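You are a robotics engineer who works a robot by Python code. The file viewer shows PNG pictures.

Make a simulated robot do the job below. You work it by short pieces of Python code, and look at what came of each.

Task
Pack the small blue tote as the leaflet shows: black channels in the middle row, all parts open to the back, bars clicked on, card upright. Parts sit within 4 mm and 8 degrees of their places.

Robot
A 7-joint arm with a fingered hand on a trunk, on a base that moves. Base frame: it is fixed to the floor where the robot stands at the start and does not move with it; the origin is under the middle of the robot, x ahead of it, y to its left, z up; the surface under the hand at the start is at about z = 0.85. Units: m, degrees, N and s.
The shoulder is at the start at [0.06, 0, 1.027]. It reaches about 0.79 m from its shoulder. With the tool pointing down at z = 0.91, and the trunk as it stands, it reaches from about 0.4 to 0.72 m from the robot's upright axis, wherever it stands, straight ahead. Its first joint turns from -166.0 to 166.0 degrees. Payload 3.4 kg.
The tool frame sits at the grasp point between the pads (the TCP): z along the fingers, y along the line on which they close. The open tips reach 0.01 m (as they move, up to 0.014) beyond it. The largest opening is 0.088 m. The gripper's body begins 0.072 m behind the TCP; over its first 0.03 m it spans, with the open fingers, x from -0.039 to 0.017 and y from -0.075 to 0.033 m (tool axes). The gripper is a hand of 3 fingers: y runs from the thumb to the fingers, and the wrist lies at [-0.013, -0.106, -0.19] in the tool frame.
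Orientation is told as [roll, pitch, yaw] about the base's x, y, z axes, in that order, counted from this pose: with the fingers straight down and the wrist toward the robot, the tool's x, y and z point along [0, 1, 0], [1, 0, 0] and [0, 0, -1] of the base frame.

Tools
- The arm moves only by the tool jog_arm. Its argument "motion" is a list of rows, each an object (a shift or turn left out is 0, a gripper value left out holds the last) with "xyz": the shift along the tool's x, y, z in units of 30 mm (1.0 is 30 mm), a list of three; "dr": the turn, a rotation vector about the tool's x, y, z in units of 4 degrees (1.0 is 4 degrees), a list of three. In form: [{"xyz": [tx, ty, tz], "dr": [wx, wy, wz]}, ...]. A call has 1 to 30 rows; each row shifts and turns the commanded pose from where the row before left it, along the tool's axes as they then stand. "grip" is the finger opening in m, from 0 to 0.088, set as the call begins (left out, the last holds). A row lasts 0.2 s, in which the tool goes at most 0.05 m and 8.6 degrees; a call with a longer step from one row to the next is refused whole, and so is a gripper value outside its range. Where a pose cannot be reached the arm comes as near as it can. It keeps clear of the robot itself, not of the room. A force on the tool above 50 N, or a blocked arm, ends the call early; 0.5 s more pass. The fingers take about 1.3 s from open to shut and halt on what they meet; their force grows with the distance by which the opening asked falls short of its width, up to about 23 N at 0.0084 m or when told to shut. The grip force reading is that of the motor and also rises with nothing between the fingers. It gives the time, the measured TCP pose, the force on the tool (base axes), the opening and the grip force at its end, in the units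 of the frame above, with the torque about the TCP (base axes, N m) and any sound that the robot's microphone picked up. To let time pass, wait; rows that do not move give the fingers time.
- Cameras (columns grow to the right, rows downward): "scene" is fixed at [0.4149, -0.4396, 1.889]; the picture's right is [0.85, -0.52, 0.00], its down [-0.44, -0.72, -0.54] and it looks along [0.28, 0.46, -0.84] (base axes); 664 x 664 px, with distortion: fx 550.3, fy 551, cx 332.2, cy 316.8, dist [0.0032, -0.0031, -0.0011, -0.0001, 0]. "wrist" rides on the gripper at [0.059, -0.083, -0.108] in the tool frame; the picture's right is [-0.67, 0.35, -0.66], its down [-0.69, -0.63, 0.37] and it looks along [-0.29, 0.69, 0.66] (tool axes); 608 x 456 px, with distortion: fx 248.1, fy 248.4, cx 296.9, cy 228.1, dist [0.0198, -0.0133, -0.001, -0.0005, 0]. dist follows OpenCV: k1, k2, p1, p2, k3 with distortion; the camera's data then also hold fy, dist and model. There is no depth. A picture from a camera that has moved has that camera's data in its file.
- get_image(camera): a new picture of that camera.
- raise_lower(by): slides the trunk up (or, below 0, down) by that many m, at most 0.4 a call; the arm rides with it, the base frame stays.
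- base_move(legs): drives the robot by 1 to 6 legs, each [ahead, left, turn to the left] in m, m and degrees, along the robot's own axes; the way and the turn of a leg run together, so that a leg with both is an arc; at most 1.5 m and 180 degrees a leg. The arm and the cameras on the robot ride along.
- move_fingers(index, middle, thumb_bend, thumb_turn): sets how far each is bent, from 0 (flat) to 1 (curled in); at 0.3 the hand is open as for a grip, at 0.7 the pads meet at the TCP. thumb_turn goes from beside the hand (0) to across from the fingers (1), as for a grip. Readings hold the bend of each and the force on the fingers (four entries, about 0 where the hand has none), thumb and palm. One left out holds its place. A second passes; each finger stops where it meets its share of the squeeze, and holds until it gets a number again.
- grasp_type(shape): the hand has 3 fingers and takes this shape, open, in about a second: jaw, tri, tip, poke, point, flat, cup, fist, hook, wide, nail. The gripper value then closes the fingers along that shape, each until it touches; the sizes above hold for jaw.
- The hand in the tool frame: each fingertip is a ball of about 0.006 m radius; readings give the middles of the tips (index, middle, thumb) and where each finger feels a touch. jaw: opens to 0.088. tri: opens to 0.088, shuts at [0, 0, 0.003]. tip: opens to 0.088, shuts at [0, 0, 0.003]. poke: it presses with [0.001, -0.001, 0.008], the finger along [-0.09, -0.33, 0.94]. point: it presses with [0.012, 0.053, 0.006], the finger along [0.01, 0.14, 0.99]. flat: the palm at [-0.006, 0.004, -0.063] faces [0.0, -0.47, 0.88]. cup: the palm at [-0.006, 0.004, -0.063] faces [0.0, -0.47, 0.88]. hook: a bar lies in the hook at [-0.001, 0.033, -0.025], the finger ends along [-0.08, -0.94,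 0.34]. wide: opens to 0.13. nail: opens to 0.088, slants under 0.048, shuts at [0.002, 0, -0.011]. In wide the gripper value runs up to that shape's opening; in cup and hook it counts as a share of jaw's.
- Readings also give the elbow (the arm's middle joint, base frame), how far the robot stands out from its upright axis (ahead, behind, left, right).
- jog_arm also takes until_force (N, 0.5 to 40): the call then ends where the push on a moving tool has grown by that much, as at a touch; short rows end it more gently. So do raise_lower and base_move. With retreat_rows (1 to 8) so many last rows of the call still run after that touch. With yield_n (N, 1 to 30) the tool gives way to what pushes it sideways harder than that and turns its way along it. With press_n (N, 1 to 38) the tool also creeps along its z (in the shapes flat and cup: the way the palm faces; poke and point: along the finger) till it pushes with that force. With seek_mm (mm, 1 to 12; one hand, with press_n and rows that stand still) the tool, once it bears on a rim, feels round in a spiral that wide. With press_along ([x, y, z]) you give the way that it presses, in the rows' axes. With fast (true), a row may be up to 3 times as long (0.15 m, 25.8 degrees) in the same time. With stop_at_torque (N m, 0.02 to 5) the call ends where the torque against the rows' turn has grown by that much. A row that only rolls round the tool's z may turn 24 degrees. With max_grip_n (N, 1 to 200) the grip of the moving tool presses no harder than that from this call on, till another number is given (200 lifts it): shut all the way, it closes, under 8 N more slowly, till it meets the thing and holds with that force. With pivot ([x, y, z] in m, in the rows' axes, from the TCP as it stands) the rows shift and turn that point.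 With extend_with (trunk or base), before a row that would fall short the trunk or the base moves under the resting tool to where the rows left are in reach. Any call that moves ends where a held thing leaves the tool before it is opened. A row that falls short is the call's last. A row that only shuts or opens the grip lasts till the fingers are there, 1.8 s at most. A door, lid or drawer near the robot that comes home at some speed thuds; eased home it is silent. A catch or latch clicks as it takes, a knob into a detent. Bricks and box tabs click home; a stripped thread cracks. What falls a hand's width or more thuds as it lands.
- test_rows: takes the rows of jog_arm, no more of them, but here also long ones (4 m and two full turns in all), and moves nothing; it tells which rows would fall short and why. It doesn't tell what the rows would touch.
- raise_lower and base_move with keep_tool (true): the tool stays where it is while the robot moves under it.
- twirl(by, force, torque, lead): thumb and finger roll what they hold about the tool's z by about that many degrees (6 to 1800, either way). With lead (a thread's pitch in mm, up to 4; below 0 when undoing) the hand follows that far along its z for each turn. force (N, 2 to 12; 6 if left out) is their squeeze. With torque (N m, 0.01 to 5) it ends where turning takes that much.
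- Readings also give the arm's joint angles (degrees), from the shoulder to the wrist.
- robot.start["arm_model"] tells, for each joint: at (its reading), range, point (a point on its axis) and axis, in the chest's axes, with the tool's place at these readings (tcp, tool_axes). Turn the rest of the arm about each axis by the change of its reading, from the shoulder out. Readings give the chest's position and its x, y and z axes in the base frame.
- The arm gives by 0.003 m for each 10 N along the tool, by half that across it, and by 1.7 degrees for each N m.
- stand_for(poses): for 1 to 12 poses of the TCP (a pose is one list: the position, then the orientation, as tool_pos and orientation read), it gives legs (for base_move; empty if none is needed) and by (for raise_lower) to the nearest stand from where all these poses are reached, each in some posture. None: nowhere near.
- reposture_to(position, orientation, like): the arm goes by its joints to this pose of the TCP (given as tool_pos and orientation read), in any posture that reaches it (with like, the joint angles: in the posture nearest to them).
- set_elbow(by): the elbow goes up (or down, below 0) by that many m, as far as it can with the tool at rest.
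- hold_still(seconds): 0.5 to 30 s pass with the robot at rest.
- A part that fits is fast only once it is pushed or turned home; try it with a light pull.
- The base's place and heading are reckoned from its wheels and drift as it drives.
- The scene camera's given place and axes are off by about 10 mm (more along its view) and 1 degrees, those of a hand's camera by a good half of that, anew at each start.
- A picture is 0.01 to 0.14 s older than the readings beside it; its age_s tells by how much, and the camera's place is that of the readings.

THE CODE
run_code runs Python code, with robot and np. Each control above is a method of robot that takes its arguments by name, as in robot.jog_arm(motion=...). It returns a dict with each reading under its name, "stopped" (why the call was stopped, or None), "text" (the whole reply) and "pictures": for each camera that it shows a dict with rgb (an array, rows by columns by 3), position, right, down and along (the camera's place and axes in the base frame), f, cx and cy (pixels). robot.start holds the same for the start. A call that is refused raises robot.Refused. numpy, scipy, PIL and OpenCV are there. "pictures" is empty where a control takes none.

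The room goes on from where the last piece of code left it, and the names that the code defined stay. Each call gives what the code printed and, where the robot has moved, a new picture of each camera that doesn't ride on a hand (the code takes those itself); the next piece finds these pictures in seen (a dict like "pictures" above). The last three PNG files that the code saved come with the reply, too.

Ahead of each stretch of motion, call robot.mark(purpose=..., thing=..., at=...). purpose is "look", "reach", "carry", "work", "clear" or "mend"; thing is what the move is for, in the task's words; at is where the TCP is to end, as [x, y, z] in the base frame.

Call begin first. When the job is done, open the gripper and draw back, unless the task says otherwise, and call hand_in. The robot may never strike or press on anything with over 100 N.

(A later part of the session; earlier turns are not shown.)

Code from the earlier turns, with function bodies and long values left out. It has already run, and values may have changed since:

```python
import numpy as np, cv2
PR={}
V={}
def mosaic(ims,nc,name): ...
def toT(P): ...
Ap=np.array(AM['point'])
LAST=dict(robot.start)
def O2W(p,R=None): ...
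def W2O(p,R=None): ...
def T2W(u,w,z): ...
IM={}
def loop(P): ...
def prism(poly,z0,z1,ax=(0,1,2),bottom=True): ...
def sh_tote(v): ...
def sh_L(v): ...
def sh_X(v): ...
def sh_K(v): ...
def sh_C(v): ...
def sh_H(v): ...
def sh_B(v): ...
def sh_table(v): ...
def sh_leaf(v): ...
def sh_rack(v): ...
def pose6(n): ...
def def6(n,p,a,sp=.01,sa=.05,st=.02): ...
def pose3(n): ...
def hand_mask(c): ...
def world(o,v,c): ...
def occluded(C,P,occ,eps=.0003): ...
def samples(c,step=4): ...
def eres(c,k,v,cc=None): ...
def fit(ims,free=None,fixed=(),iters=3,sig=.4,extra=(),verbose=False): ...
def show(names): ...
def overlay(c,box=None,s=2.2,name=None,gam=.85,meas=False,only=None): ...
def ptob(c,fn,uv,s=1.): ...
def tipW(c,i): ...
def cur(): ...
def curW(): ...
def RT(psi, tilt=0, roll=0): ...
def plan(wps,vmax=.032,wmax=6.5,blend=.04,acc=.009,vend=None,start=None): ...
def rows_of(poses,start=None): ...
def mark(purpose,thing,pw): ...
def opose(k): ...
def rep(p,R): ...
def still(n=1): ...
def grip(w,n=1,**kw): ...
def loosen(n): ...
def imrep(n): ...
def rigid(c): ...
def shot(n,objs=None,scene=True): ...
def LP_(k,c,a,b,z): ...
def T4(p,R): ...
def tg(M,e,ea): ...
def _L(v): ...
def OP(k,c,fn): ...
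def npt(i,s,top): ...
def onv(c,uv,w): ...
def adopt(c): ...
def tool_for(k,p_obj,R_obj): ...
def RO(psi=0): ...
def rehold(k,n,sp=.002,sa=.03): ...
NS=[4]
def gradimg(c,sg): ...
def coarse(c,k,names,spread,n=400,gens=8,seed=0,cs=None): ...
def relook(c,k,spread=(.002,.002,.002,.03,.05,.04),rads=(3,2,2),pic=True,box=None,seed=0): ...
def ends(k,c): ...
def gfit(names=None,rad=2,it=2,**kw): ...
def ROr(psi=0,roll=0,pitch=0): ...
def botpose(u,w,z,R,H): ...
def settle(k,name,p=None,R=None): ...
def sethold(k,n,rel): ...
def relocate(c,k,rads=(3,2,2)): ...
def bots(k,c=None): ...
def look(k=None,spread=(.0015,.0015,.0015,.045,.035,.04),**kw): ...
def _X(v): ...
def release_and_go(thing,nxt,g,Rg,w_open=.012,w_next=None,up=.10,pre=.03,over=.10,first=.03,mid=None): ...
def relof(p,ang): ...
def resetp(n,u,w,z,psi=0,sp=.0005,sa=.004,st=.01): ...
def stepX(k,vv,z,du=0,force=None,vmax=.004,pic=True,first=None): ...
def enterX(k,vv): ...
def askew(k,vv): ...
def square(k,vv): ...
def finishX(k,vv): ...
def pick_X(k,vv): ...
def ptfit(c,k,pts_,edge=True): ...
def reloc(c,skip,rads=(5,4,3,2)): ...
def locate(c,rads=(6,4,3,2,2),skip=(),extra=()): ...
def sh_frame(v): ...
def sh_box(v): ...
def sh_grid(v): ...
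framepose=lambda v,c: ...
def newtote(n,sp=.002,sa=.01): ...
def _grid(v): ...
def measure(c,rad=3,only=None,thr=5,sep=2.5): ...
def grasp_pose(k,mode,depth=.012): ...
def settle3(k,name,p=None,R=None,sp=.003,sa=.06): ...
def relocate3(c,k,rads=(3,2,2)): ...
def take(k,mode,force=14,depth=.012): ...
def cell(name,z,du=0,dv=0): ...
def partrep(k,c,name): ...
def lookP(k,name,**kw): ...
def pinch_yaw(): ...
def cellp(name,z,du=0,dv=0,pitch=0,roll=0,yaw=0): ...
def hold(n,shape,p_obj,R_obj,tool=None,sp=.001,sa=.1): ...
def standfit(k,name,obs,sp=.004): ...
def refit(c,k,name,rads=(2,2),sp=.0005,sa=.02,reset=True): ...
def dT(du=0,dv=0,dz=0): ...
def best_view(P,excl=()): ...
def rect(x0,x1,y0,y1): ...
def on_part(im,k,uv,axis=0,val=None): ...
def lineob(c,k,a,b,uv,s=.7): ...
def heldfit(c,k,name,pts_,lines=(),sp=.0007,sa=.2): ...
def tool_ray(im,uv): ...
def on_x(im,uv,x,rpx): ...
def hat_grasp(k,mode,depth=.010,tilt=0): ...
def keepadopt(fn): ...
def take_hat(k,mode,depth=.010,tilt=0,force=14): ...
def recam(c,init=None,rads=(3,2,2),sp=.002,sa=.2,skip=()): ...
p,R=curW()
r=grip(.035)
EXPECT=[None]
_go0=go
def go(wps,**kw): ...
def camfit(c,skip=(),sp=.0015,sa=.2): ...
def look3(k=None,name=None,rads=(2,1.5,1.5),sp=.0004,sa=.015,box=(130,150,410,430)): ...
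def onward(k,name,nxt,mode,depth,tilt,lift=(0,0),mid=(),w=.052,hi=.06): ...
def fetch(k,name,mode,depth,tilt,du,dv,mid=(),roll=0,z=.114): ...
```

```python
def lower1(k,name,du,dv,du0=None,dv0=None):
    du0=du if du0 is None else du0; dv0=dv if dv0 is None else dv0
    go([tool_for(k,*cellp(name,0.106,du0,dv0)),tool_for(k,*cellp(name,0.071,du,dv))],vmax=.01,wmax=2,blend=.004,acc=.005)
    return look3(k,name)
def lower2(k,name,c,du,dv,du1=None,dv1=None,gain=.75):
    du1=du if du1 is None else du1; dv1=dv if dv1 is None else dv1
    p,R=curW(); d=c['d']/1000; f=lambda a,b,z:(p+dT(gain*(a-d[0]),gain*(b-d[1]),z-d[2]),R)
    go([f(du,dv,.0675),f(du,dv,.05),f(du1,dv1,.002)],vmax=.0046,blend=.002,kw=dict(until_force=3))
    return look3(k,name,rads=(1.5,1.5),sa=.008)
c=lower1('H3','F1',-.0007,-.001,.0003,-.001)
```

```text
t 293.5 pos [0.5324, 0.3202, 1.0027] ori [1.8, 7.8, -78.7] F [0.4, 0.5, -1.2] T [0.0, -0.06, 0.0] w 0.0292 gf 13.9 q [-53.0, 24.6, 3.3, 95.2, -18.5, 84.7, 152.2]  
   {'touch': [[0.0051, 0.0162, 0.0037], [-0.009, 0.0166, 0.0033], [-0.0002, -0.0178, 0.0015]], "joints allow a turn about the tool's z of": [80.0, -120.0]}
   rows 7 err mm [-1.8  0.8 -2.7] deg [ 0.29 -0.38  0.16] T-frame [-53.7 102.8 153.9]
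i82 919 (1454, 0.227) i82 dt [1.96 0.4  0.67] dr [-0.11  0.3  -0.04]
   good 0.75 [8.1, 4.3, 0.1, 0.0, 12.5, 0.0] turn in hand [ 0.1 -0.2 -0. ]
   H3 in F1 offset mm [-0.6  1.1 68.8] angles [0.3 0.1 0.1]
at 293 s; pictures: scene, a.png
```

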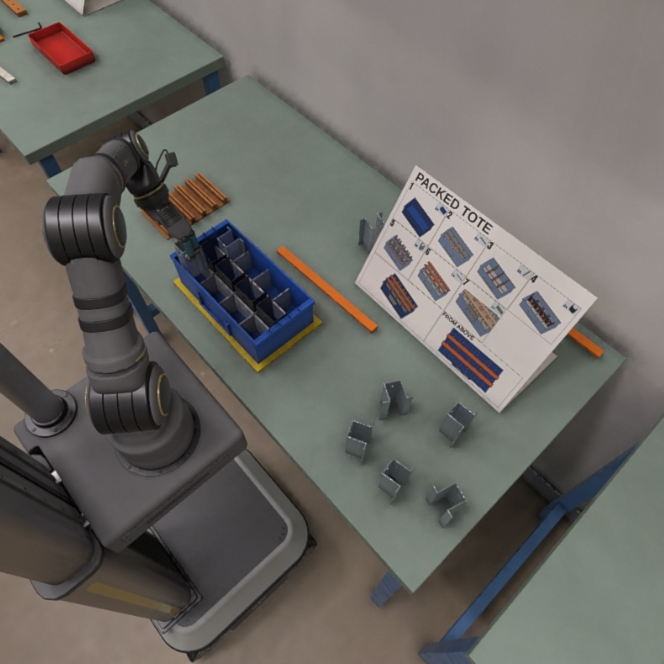

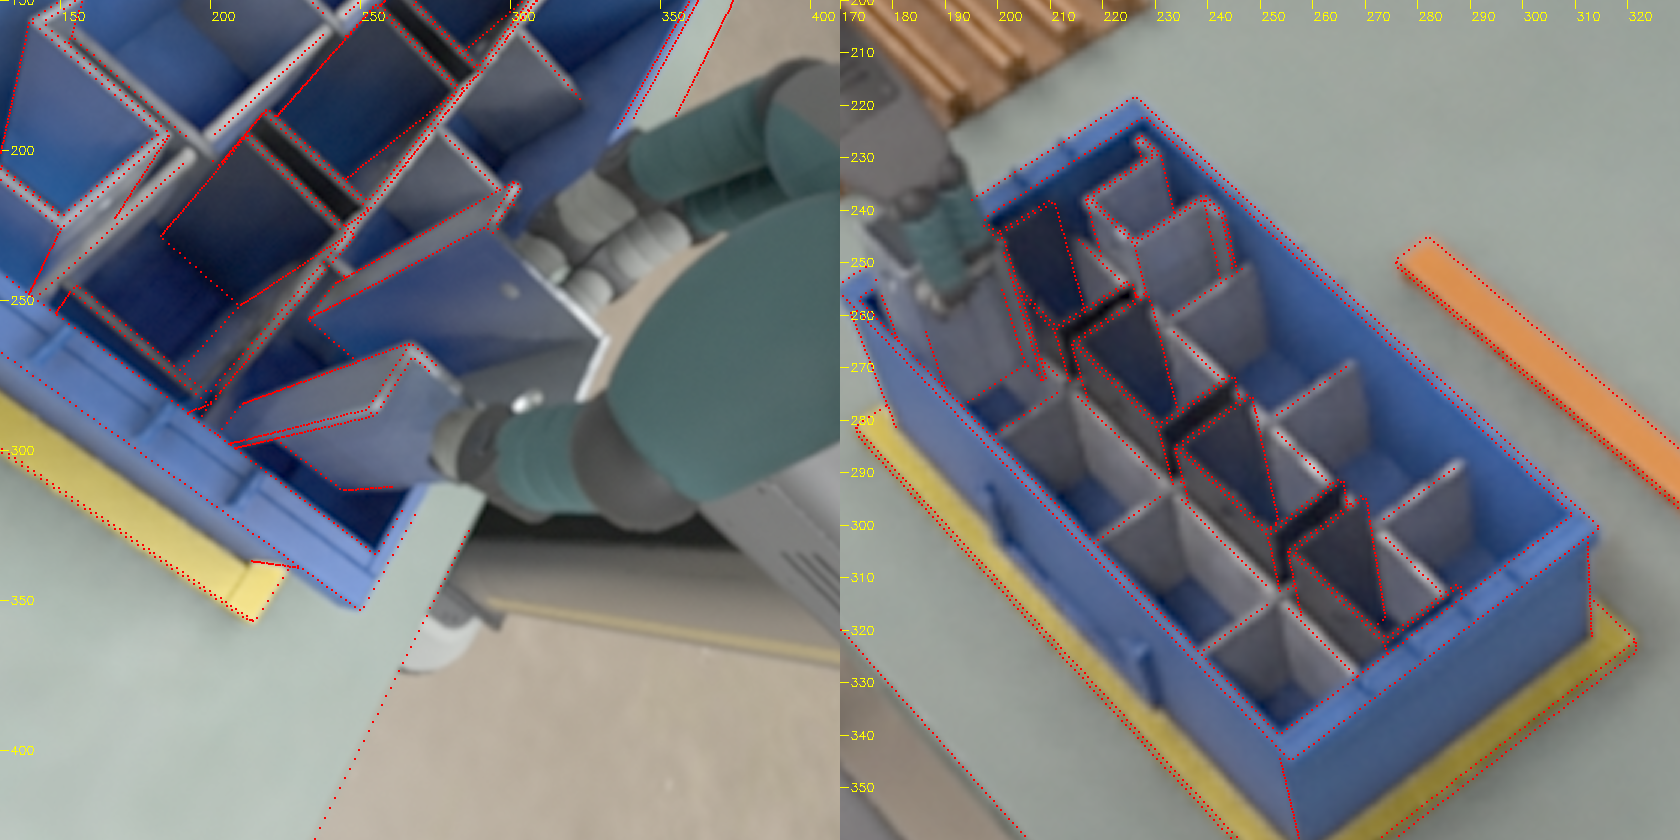

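```python
c=lower2('H3','F1',c,-.0012,-.0013,-.0003,-.0015)
```

```text
t 297.3 pos [0.5328, 0.3169, 0.9398] ori [1.8, 7.8, -78.7] F [-0.5, -0.6, 0.1] T [0.0, -0.01, -0.02] w 0.0292 gf 13.9 q [-53.3, 30.6, 2.8, 99.1, -19.3, 75.3, 155.2] STOP stopped in row 15: the force on the tool changed by as much as was asked; the commanded pose now lies on the row's line, as far along as the tool got
   {'touch': [[0.0051, 0.0159, 0.0035], [-0.0084, 0.0174, 0.0033], [-0.0002, -0.0184, 0.0014]], "joints allow a turn about the tool's z of": [80.0, -110.0], 'stopped in row 15': "the force on the tool changed by as much as was asked; the commanded pose now lies on the row's line, as far along as the tool got"}
   rows 15 err mm [-1.9 -2.4  3.3] deg [ 0.13 -0.32  0.16] T-frame [-53.9  99.5  91. ]
i83 696 (1313, 0.373) i83 dt [ 0.95 -0.21 -0.72] dr [-0.14 -0.05  0.06]
   good 0.54 [8.3, 4.5, 0.0, 0.0, 13.1, 0.1] turn in hand [-0.1  0.1 -0. ]
   H3 in F1 offset mm [-2.  -2.8  4.8] angles [ 0.2 -0.3  0.2]
at 297 s; pictures: scene, a.png
```

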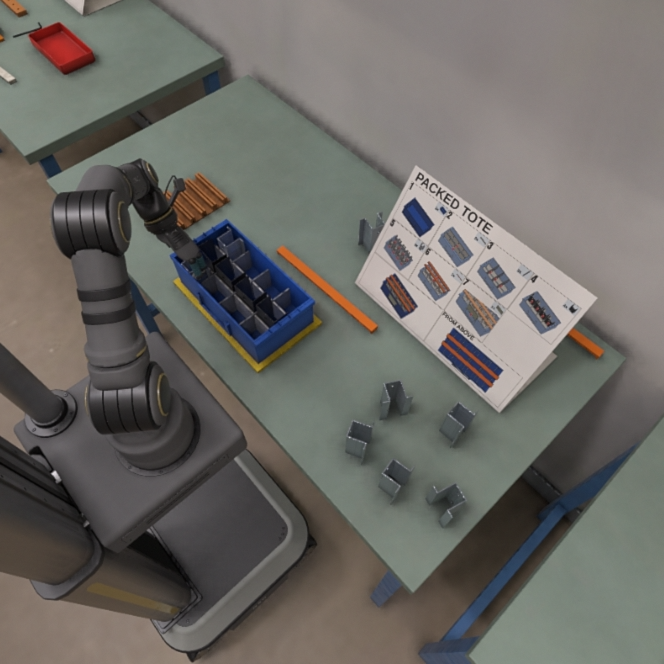

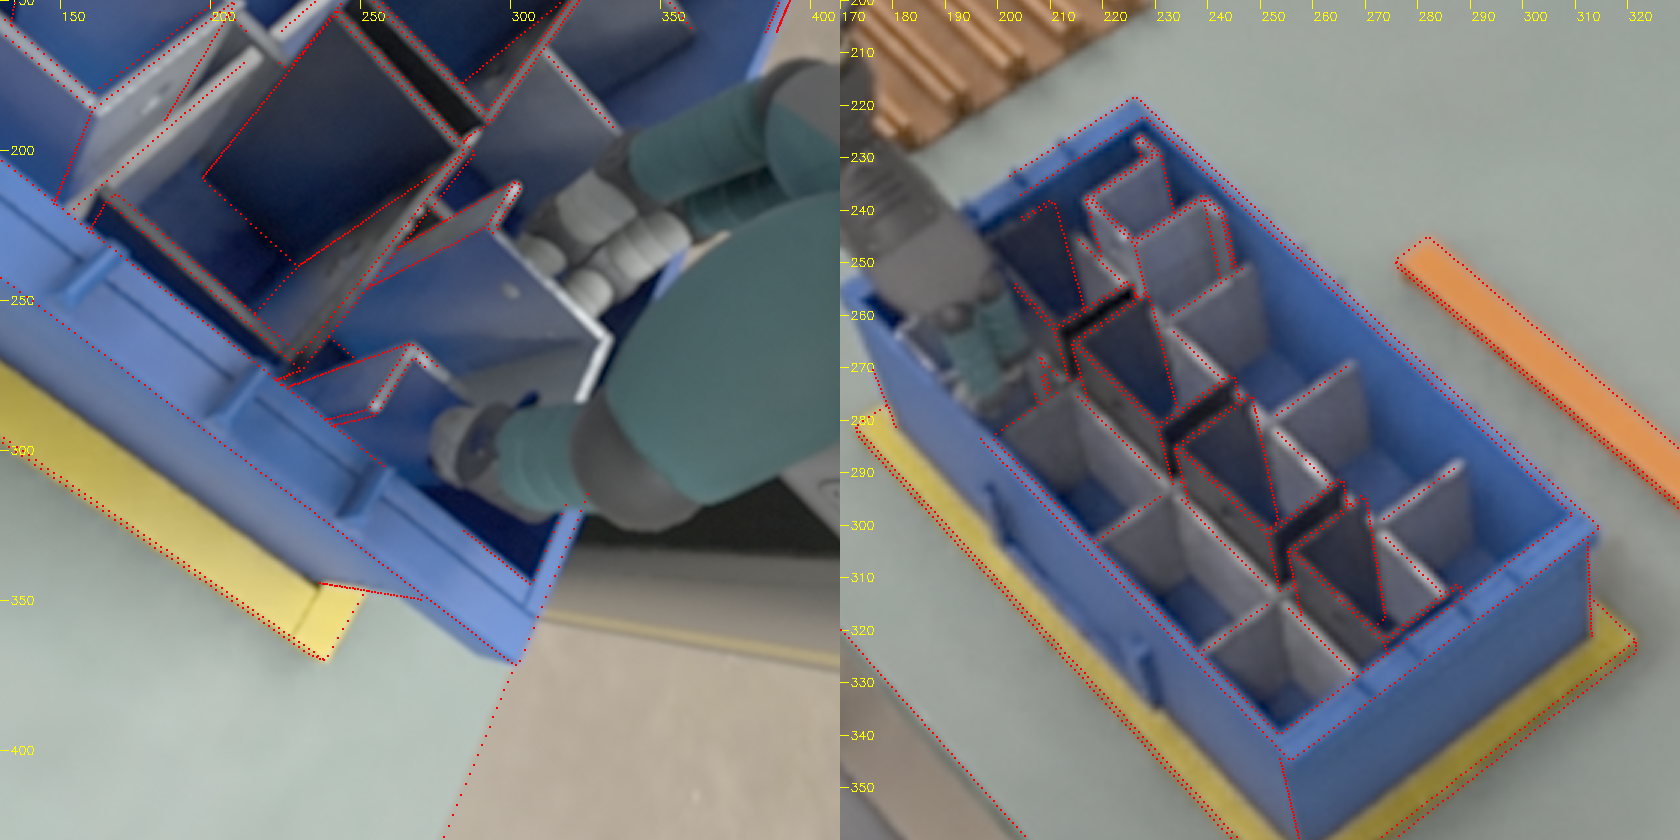

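```python
p,R=curW()
go([(p+dT(.0014,.0016,0),R)],vmax=.002,acc=.002)
c=look3('H3','F1',rads=(1.5,1.5),sa=.012)
```

```text
t 298.1 pos [0.5342, 0.3205, 0.94] ori [1.8, 7.7, -78.7] F [-0.7, -0.3, -0.9] T [-0.03, -0.04, -0.02] w 0.0292 gf 14.3 q [-53.3, 31.2, 2.8, 98.1, -19.2, 75.7, 155.0]  
   {'touch': [[0.0054, 0.0159, 0.0049], [-0.0093, 0.0159, 0.0031], [0.0001, -0.0184, 0.0015]], "joints allow a turn about the tool's z of": [80.0, -110.0]}
   rows 2 err mm [0.2 1.6 0.7] deg [ 0.04 -0.05  0.03] T-frame [-51.9 102.8  91.2]
i84 824 (1324, 0.288) i84 dt [ 1.06 -0.1  -0.41] dr [-0.11  0.17  0.01]
   good 0.56 [8.4, 4.5, 0.1, 0.0, 13.0, 0.0] turn in hand [-0.2 -0.   0.1]
   H3 in F1 offset mm [-0.1 -0.3  5.3] angles [-0.  -0.   0.1]
at 298 s; pictures: scene, a.png
```

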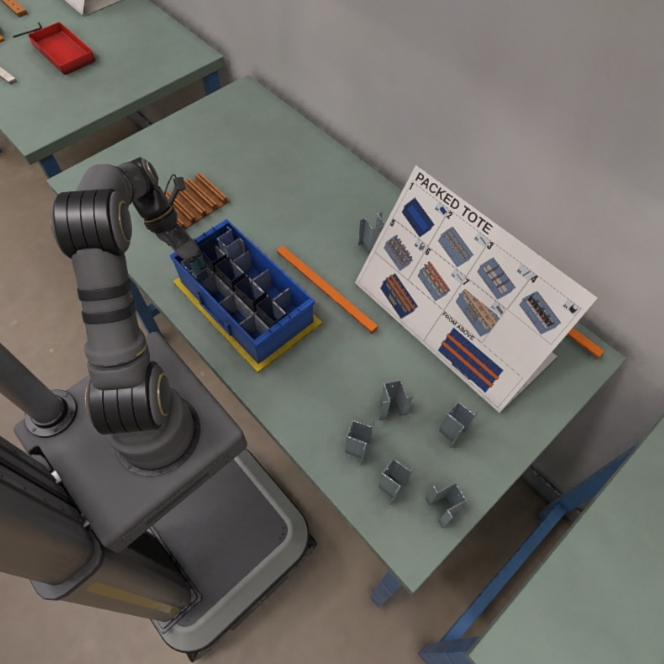

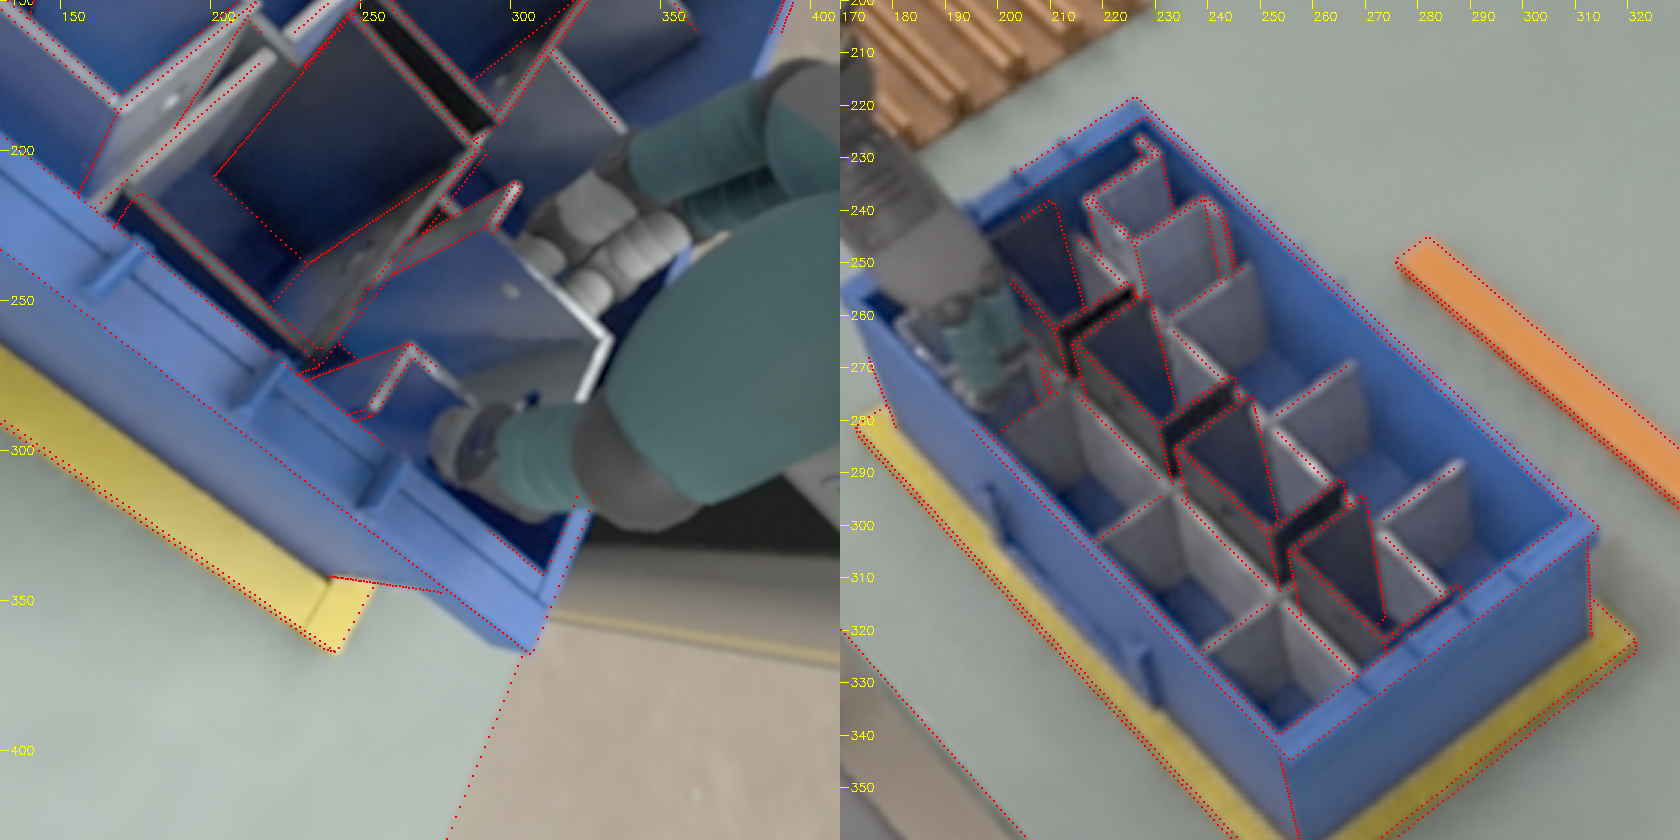

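```python
def release(k,name,c,w=.0355):
    d=c['d']/1000; settle3(k,k+'f',*cell(name,0.005,d[0],d[1]))
    p,R=curW(); mark('clear','grey bracket',p+[0,0,.03])
    r=grip(w); print(r.get('touch'))
release('H3','F1',c)
c,cr=onward('H3','F1','H4','x+',.007,10,lift=(0,-.0005))
```

```text
t 298.9 pos [0.5346, 0.3209, 0.9395] ori [1.8, 7.8, -78.7] F [-0.7, 0.8, 0.2] T [0.02, 0.02, 0.0] w 0.035 gf 0.1 q [-53.3, 31.3, 2.7, 98.0, -19.3, 75.6, 155.0]  
   {'mean force': [-0.13, 0.36, -0.36], "joints allow a turn about the tool's z of": [80.0, -110.0]}
   tips [[0.005, 0.022, 0.0039], [-0.0105, 0.0239, 0.0034], [0.0, -0.025, 0.0029]] [0.0, 0.0, 0.0, 0.0, 0.2, 0.0]
None
t 303.0 pos [0.5827, 0.0964, 1.0006] ori [0.1, 8.4, -25.7] F [0.3, 0.4, -0.1] T [-0.01, 0.04, -0.03] w 0.0509 gf 0.1 q [-36.0, -20.1, -13.0, 146.8, -42.3, 45.5, 88.0]  
   {'out of reach, approached as far as the arm can': 'row 11 (row 11: joint 4 at its end (1 is at the shoulder); short by 0.026 m and 6.0 degrees)', "joints allow a turn about the tool's z of": [170.0, 0.0]}
   rows 22 err mm [-52.9 269.1  37.9] deg [  0.27  -1.66 -62.74] T-frame [ -47.9 -126.5  151.8]
i85 690 (898, 0.233) i85 dt [ 1.33  0.03 -0.51] dr [0.01 0.05 0.09]
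(1000, 0.248) H4 [ -47.4 -404.4   -0. ] [  0.     0.01 -61.76] tool [ -46.8 -127.3  151.3] [-171.63   -0.08   53.11]
   H3 in F1 offset mm [ 0.1 -0.5  5.1] angles [ 0.   0.  -0.5]
at 303 s; pictures: scene, a.png
```

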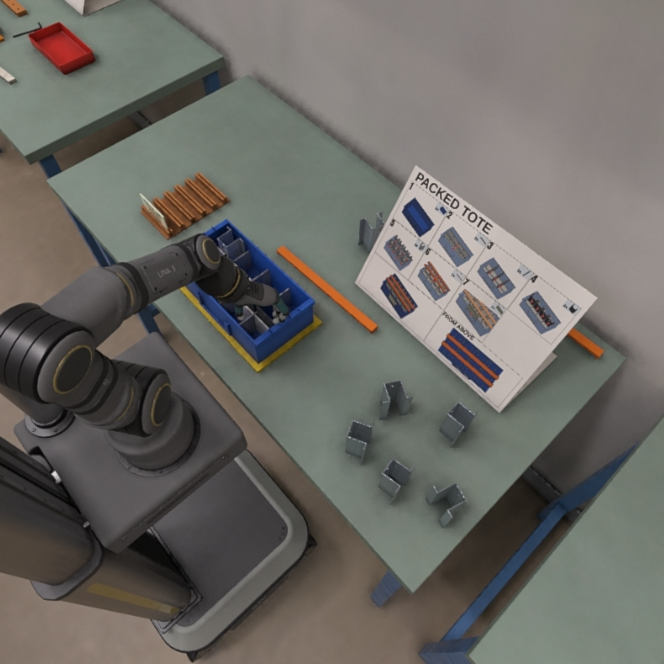

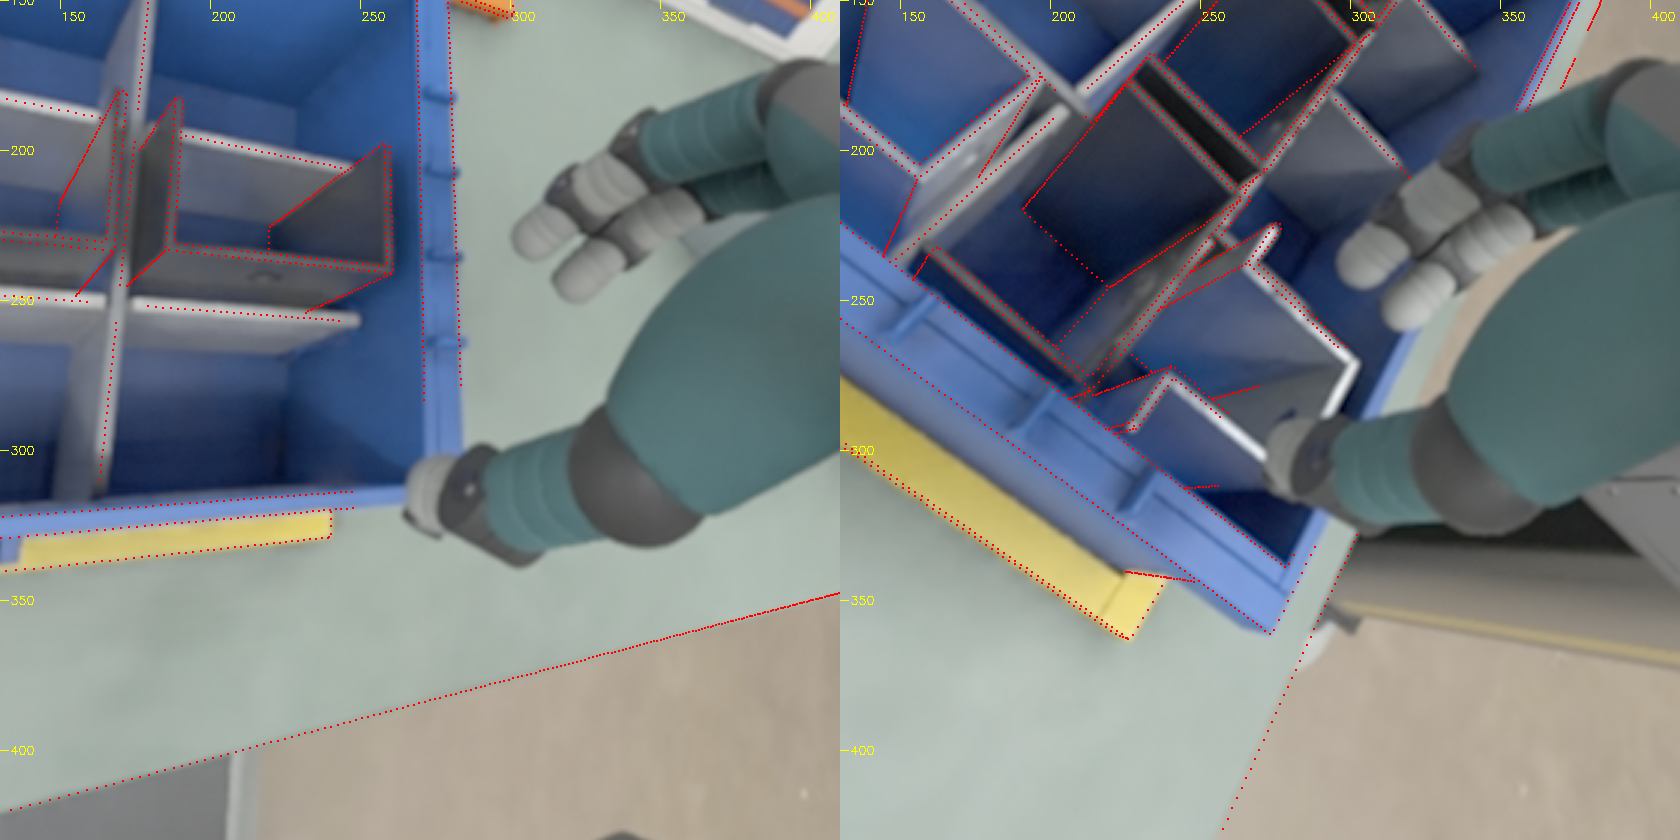

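```python
print(robot.test_rows(motion=[{'xyz':[0,0,0]}])['text'])
p,R=cur(); print((p+np.array(LAST['fingertips'])@R.T).round(4))
def shoulderW():
    ch=np.array(LAST['chest position']); A=np.array(LAST['chest axes']); return ch,A
print(shoulderW(),Ap[1],LAST['robot x, y, heading'])
def wdist(p,R):
    ch,A=shoulderW(); sh=ch+A.T@Ap[1]; po,Ro=W2O(p,R); return np.linalg.norm(po+Ro@[-0.013,-0.106,-0.19]-sh)
print(wdist(*curW()))
def pathd(wps,**pk):
    wo=[W2O(np.array(p,float),R) for p,R in wps]; pl=plan(wo,**pk); ch,A=shoulderW(); sh=ch+A.T@Ap[1]
    return np.array([np.linalg.norm(p+R@[-0.013,-0.106,-0.19]-sh) for p,R in pl]).round(3)
g,Rg=hat_grasp('H4','x+',.007,10)
wps=[(T2W(.0,-.24,.152),RT(-15,10)),(g+[0,0,.065],Rg),(g+[0,0,.03],Rg)]
print(pathd(wps,blend=.05,wmax=7)); go(wps,test=True,blend=.05,wmax=7)
```

```text
every row is in reach
fingertips at the last pose, as now bent (base frame): [[0.613, 0.085, 0.992], [0.607, 0.072, 0.992], [0.554, 0.108, 1.002]]
[[0.6139 0.0869 0.9924]
 [0.6077 0.0737 0.9929]
 [0.5553 0.11   1.001 ]]
(array([ 0.2687, -0.0084,  1.106 ]), array([[ 0.9828,  0.1849,  0.0007],
       [-0.1849,  0.9828, -0.0005],
       [-0.0008,  0.0004,  1.    ]])) [ 0.0605 -0.0006  0.0003] [0.2684, -0.0075, 10.6]
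0.23493890165752773
[0.234 0.234 0.237 0.246 0.257 0.267 0.277 0.286 0.3   0.317 0.337 0.355 0.356 0.354 0.353]
15 every row is in reach
fingertips at the last pose, as now bent (base frame): [[0.655, -0.151, 0.953], [0.664, -0.162, 0.953], [0.609, -0.195, 0.964]]
at 303 s; pictures: scene
```

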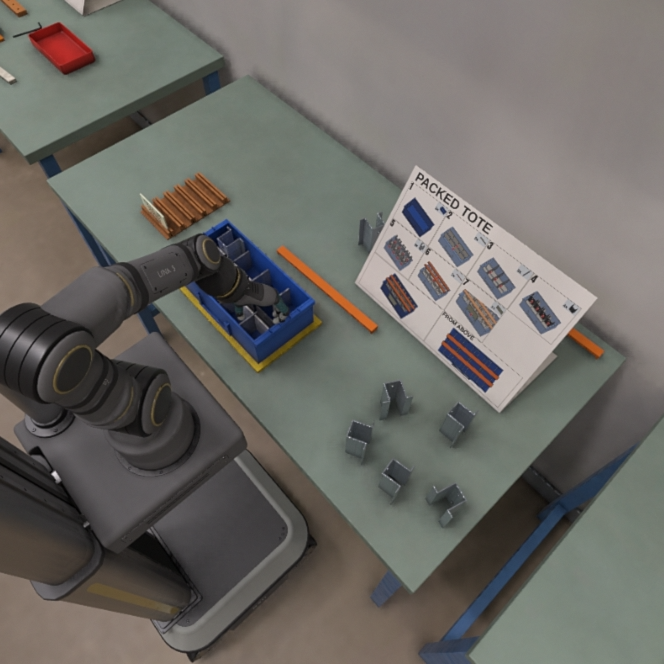

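```python
def safego(wps,**kw):
    pk={k:v for k,v in kw.items() if k in ('vmax','wmax','blend','acc','vend')}
    wo=[W2O(np.array(p,float),R) for p,R in wps]; rows=rows_of(plan(wo,**pk))
    if len(rows)>30: rows=rows_of(plan(wo,**pk)[::-1][::2][::-1])
    t=robot.test_rows(motion=rows)['text']; d=pathd(wps,**pk); print('   wrist distance %.3f..%.3f'%(d.min(),d.max()))
    assert t.startswith('every row'),t
    return go(wps,**kw)
mark('reach','grey bracket',g)
safego([(T2W(.015,-.23,.152),RT(-15,10)),(g+[0,0,.065],Rg),(g+[0,0,.03],Rg)],blend=.05,wmax=7)
c=look3(); relocate3(c,'H4')
overlay(c,(100,130,450,456),3,name='a.png',gam=.7)
```

```text
wrist distance 0.235..0.356
t 307.0 pos [0.6335, -0.1744, 0.9609] ori [0.2, 10.0, 39.4] F [-0.4, 0.4, 0.9] T [0.02, 0.0, -0.01] w 0.0509 gf 0.0 q [-59.3, -55.4, -94.6, 118.8, -39.5, 50.5, -47.7]  
   {"joints allow a turn about the tool's z of": [60.0, -150.0]}
   rows 15 err mm [-1.7 -1.7 -1.8] deg [ 0.15  0.12 -0.11] T-frame [ -50.9 -402.   112.1]
i86 321 (613, 0.466) i86 dt [ 1.83 -0.31 -0.42] dr [-0.18 -0.16  0.16]
(630, 0.28) H4 [ -47.2 -404.5   -0.1] [  0.08  -0.05 -63.94] tool [ -49.6 -403.8  111.5] [-170.07    0.13  118.29]
at 307 s; pictures: scene, a.png
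```

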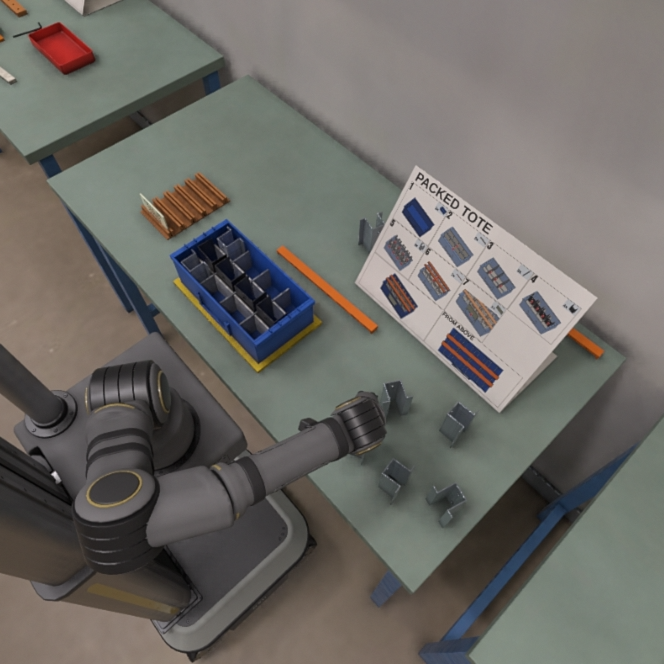

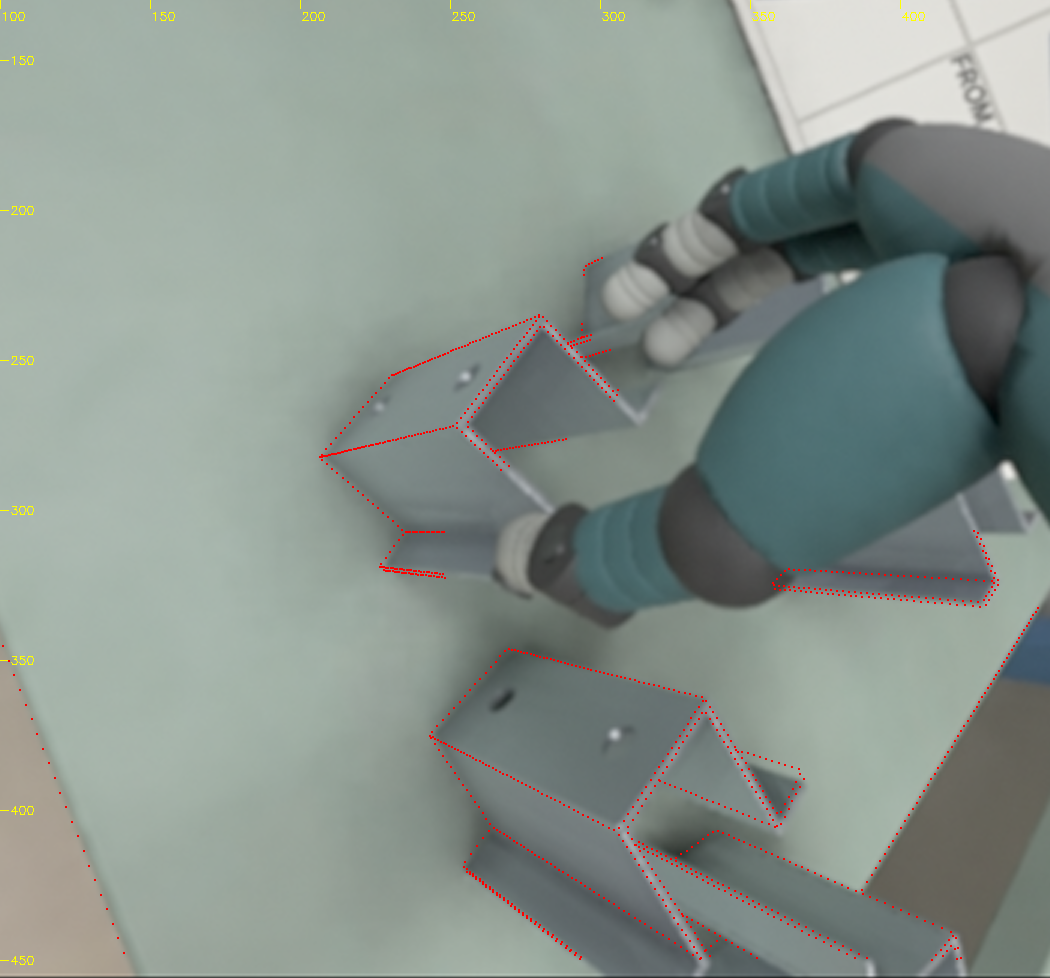

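```python
print(LAST['elbow'],toT(O2W(np.array(LAST['elbow']))))
def fetch(k,name,mode,depth,tilt,du,dv,mid=(),roll=0,z=.114,took=False):
    if not took: take_hat(k,mode,depth,tilt)
    p,R=curW()
    pe,Re=tool_for(k,*cellp(name,z,du,dv,roll=roll))
    mark('carry','grey bracket',tool_for(k,*cell(name,0.005))[0])
    d=pe-(mid[-1][0] if mid else p); d[2]=0; d/=np.linalg.norm(d)
    wps=[(p+[0,0,.13],R)]+list(mid)+[(pe+[0,0,.016]-d*.025,Re),(pe,Re)]
    safego(wps,blend=.02,wmax=7)
    print('   elbow',(toT(O2W(np.array(LAST['elbow'])))[0]*1000).round(0))
    return look3(k,name,rads=(5,4,3,2,2),sp=.001,sa=.04)
c=fetch('H4','B4','x+',.007,10,-.002,.003,roll=2)
```

```text
[0.2882, -0.2112, 1.2538] [[-0.3967 -0.3708  0.405 ]]
t 308.5 pos [0.6344, -0.1701, 0.9347] ori [0.2, 9.9, 37.5] F [0.4, 0.6, 0.4] T [-0.02, 0.0, 0.0] w 0.0509 gf 0.0 q [-61.3, -55.6, -99.2, 120.8, -41.9, 45.1, -45.4]  
   {"joints allow a turn about the tool's z of": [50.0, -150.0]}
   rows 5 err mm [-1.1  2.5  2.1] deg [0.21 0.14 0.18] T-frame [ -49.1 -397.9   85.9]
t 310.1 pos [0.6343, -0.1696, 0.9348] ori [0.1, 9.7, 37.5] F [-0.3, 0.7, 0.0] T [0.02, -0.05, 0.0] w 0.0301 gf 14.0 q [-61.2, -55.6, -99.2, 120.8, -41.9, 45.1, -45.5]  
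   {'mean force': [-0.22, -0.08, 0.12], 'touch': [[0.005, 0.0165, 0.0031], [-0.0088, 0.0166, 0.0042], [0.0001, -0.0169, 0.0018]], "joints allow a turn about the tool's z of": [50.0, -150.0]}
   tips [[0.0054, 0.021, 0.0031], [-0.0094, 0.0201, 0.0027], [0.0004, -0.0213, 0.0022]] [7.9, 4.2, 0.1, 0.1, 12.3, 0.0]
   grip point in hand [-7.1 -0.6  5.3] tips mid y -0.4
   wrist distance 0.344..0.396
t 314.9 pos [0.6648, 0.1343, 1.0462] ori [0.5, 7.6, 101.4] F [-0.3, 0.3, -2.3] T [-0.02, 0.0, 0.02] w 0.0288 gf 14.5 q [-111.1, -53.2, -85.5, 107.3, -28.0, 67.0, -59.6]  
   {'touch': [[0.005, 0.0176, 0.0039], [-0.0102, 0.0173, 0.005], [0.0003, -0.0181, 0.0019]], "joints allow a turn about the tool's z of": [270.0, -110.0]}
   rows 18 err mm [ 1.4 -2.9 -2.7] deg [ 0.11  0.38 -0.1 ] T-frame [  40.  -105.3  197.4]
   elbow [-209. -350.  416.]
i87 853 (1290, 0.236) i87 dt [ 1.59 -0.14  0.09] dr [0.07 0.   0.16]
   good 0.70 [8.1, 4.6, 0.1, 0.0, 12.6, 0.0] turn in hand [ 2.9  1.7 -0.7]
   H4 in B4 offset mm [ -4.3  -3.1 112.9] angles [-0.7  2.2  0.4]
at 315 s; pictures: scene, a.png
```

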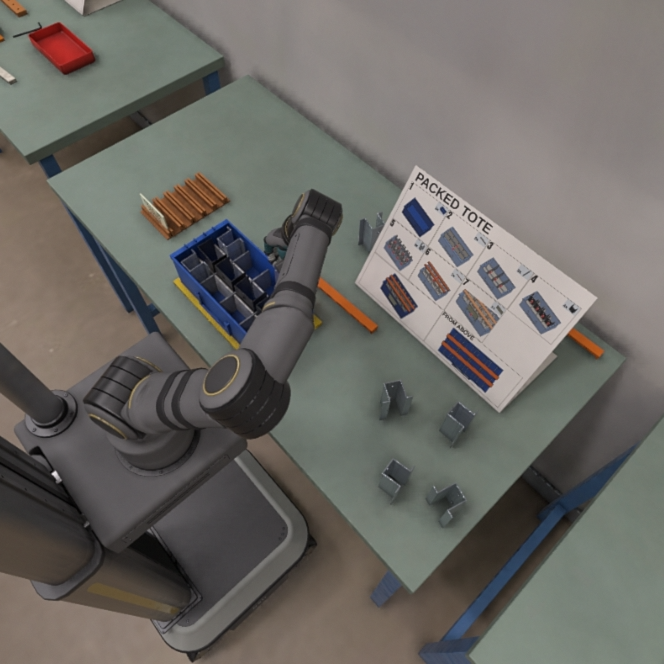

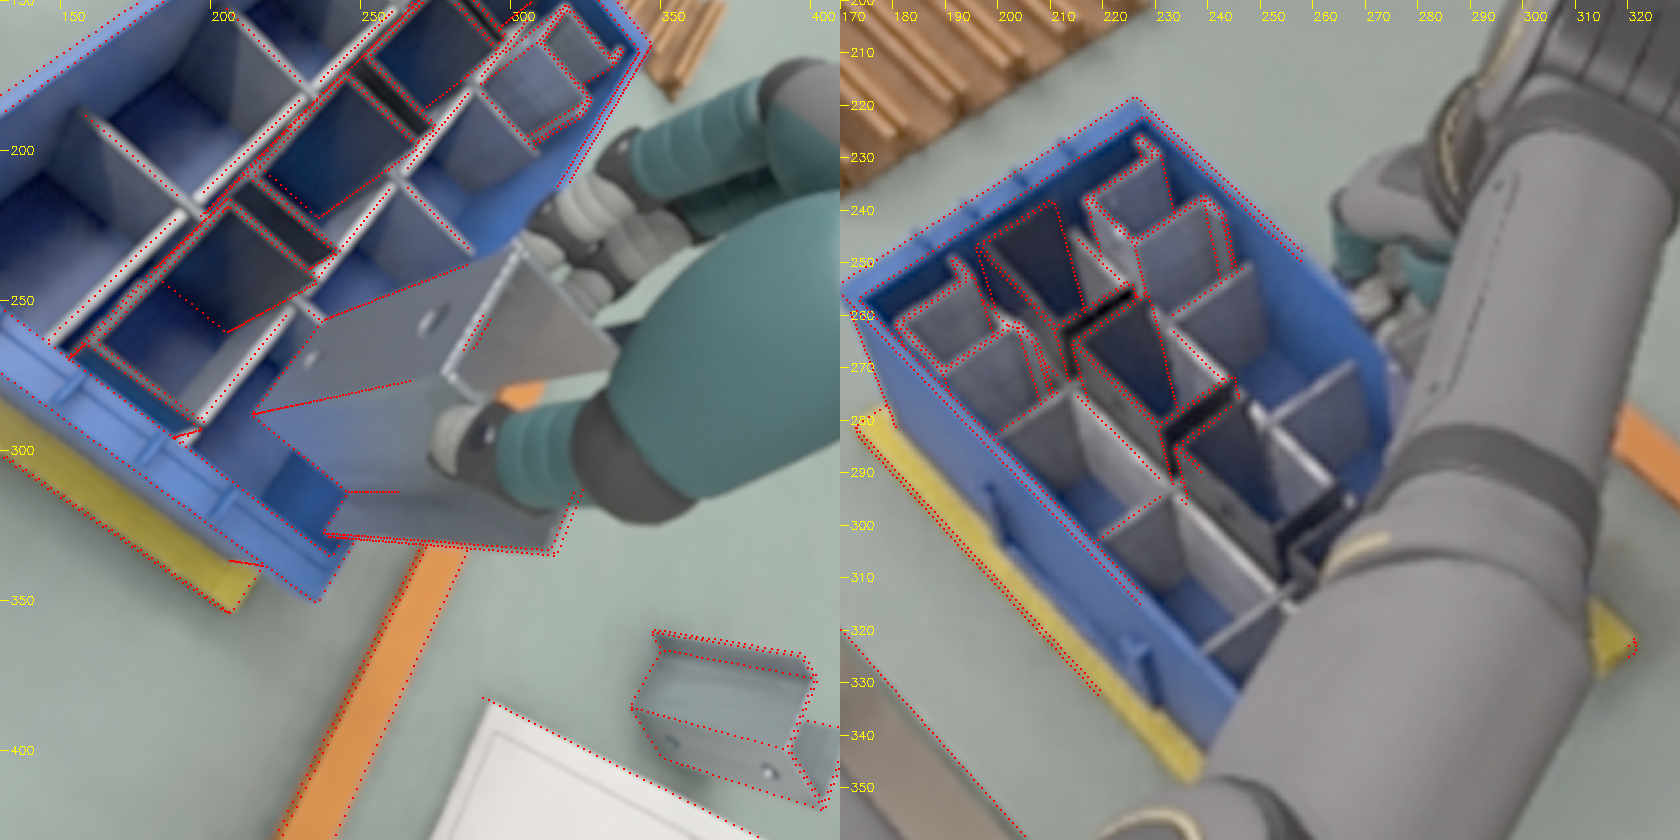

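```python
USE_S=[False]
def look3(k=None,name=None,rads=(2,1.5,1.5),sp=.0004,sa=.015,box=(130,150,410,430)):
    n='i%d'%NS[0]; NS[0]+=1
    while n in IM: n='i%d'%NS[0]; NS[0]+=1
    if k: rehold(k,'h'+n+'_',sp,sa)
    c=shot(n); s=IM[n+'_s']; sc=camfit(c,skip=(k,)); s['M']={}
    if k:
        for rad in rads:
            measure(c,rad,only=[k]); s['M']={}
            if USE_S[0]: measure(s,min(rad,2),only=[k])
            fit([c,s],free=lambda m:m.startswith('h'+n+'_'))
    measure(c,1.5); o=fit([c]+([s] if k else []),free=lambda m:m.startswith(n+'.') or m.startswith('h'+n+'_'))
    adopt(c); EXPECT[0]=None; print(n,sc,o,end=' '); imrep(n)
    if k:
        nres=len(c['M'].get(k,[[]])[0]); c['good']=np.mean(np.abs(eres(c,k,V))<.6)*nres/max(len(samples(c).get(k,[[]])[0]),1) if nres else 0
        print('   good %.2f'%c['good'],LAST['finger forces'],'turn in hand',np.degrees([V['h'+n+'_'+a] for a in 'pqa']).round(1))
        if name: c['d'],c['e']=partrep(k,c,name)
        mosaic([overlay(c,box,3,gam=.6),overlay(s,(170,200,330,360),5.25,gam=.6)],2,'a.png')
    return c
c=lower1('H4','B4',-.0008,0,-.001,.001)
```

```text
t 316.8 pos [0.6657, 0.1384, 1.0043] ori [-1.5, 7.2, 100.6] F [0.3, -0.1, -1.9] T [0.0, 0.01, 0.01] w 0.0288 gf 13.7 q [-111.3, -55.0, -90.1, 112.4, -31.6, 58.8, -60.4]  
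   {'touch': [[0.0061, 0.0163, 0.0033], [-0.0099, 0.017, 0.0036], [-0.0006, -0.018, 0.0023]], "joints allow a turn about the tool's z of": [70.0, -140.0]}
   rows 7 err mm [-1.   2.6 -0.4] deg [-0.39  0.1  -0.2 ] T-frame [  41.7 -101.4  155.5]
i88 976 (1399, 0.25) i88 dt [ 1.42 -1.24  0.24] dr [0.07 0.09 0.14]
   good 0.70 [8.1, 4.5, 0.1, 0.1, 12.7, 0.0] turn in hand [0.1 0.1 0.2]
   H4 in B4 offset mm [-0.2  0.6 71. ] angles [-0.3  0.3 -0.3]
at 317 s; pictures: scene, a.png
```

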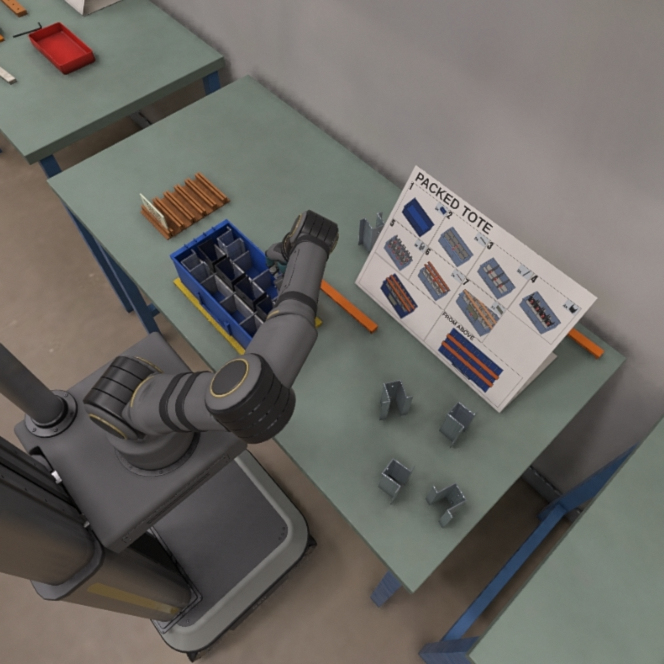

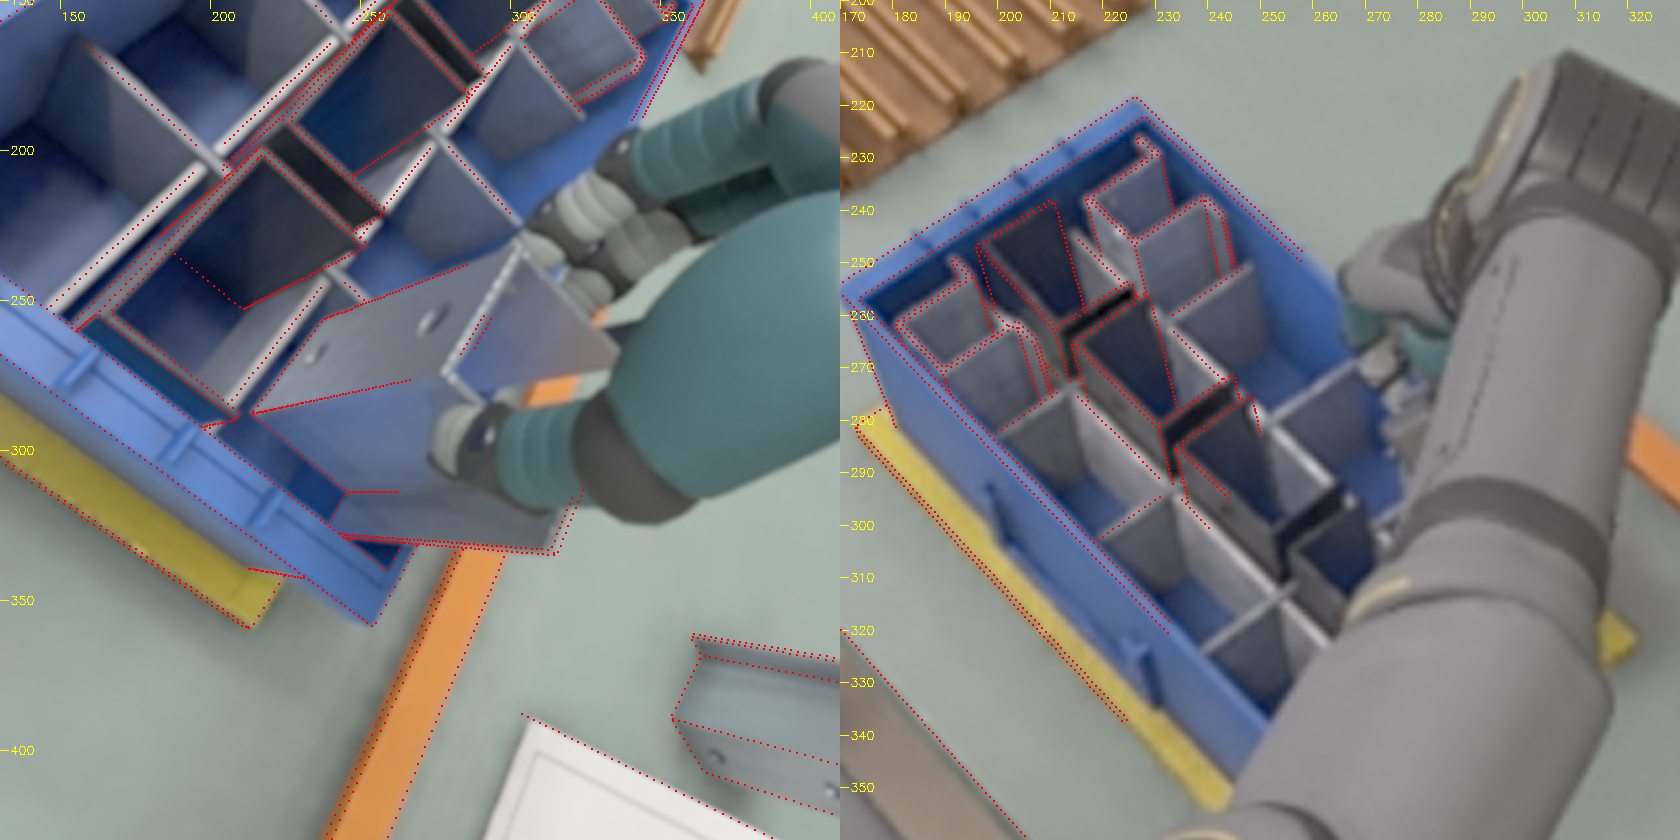

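```python
c=lower2('H4','B4',c,0,.0006,0,.0012)
```

```text
t 320.7 pos [0.6641, 0.1396, 0.9394] ori [-1.5, 7.2, 100.6] F [0.5, 0.3, 0.2] T [0.02, -0.01, 0.0] w 0.0289 gf 14.5 q [-115.1, -58.6, -99.8, 115.6, -37.1, 50.1, -61.4] STOP stopped in row 16: the force on the tool changed by as much as was asked; the commanded pose now lies on the row's line, as far along as the tool got
   {'touch': [[0.0045, 0.0175, 0.0036], [-0.0093, 0.0167, 0.0032], [0.0002, -0.0189, 0.0018]], "joints allow a turn about the tool's z of": [60.0, -150.0], 'stopped in row 16': "the force on the tool changed by as much as was asked; the commanded pose now lies on the row's line, as far along as the tool got"}
   rows 16 err mm [-3.6  2.2  3.8] deg [-0.14 -0.11 -0.1 ] T-frame [  40.3 -100.    90.6]
i89 982 (1420, 0.314) i89 dt [ 1.51 -1.21 -0.63] dr [0.07 0.1  0.11]
   good 0.59 [8.2, 4.6, 0.0, 0.0, 12.8, 0.1] turn in hand [ 0.   0.1 -0.2]
   H4 in B4 offset mm [-0.7  1.6  5.5] angles [-0.3  0.4 -0.1]
at 321 s; pictures: scene, a.png
```

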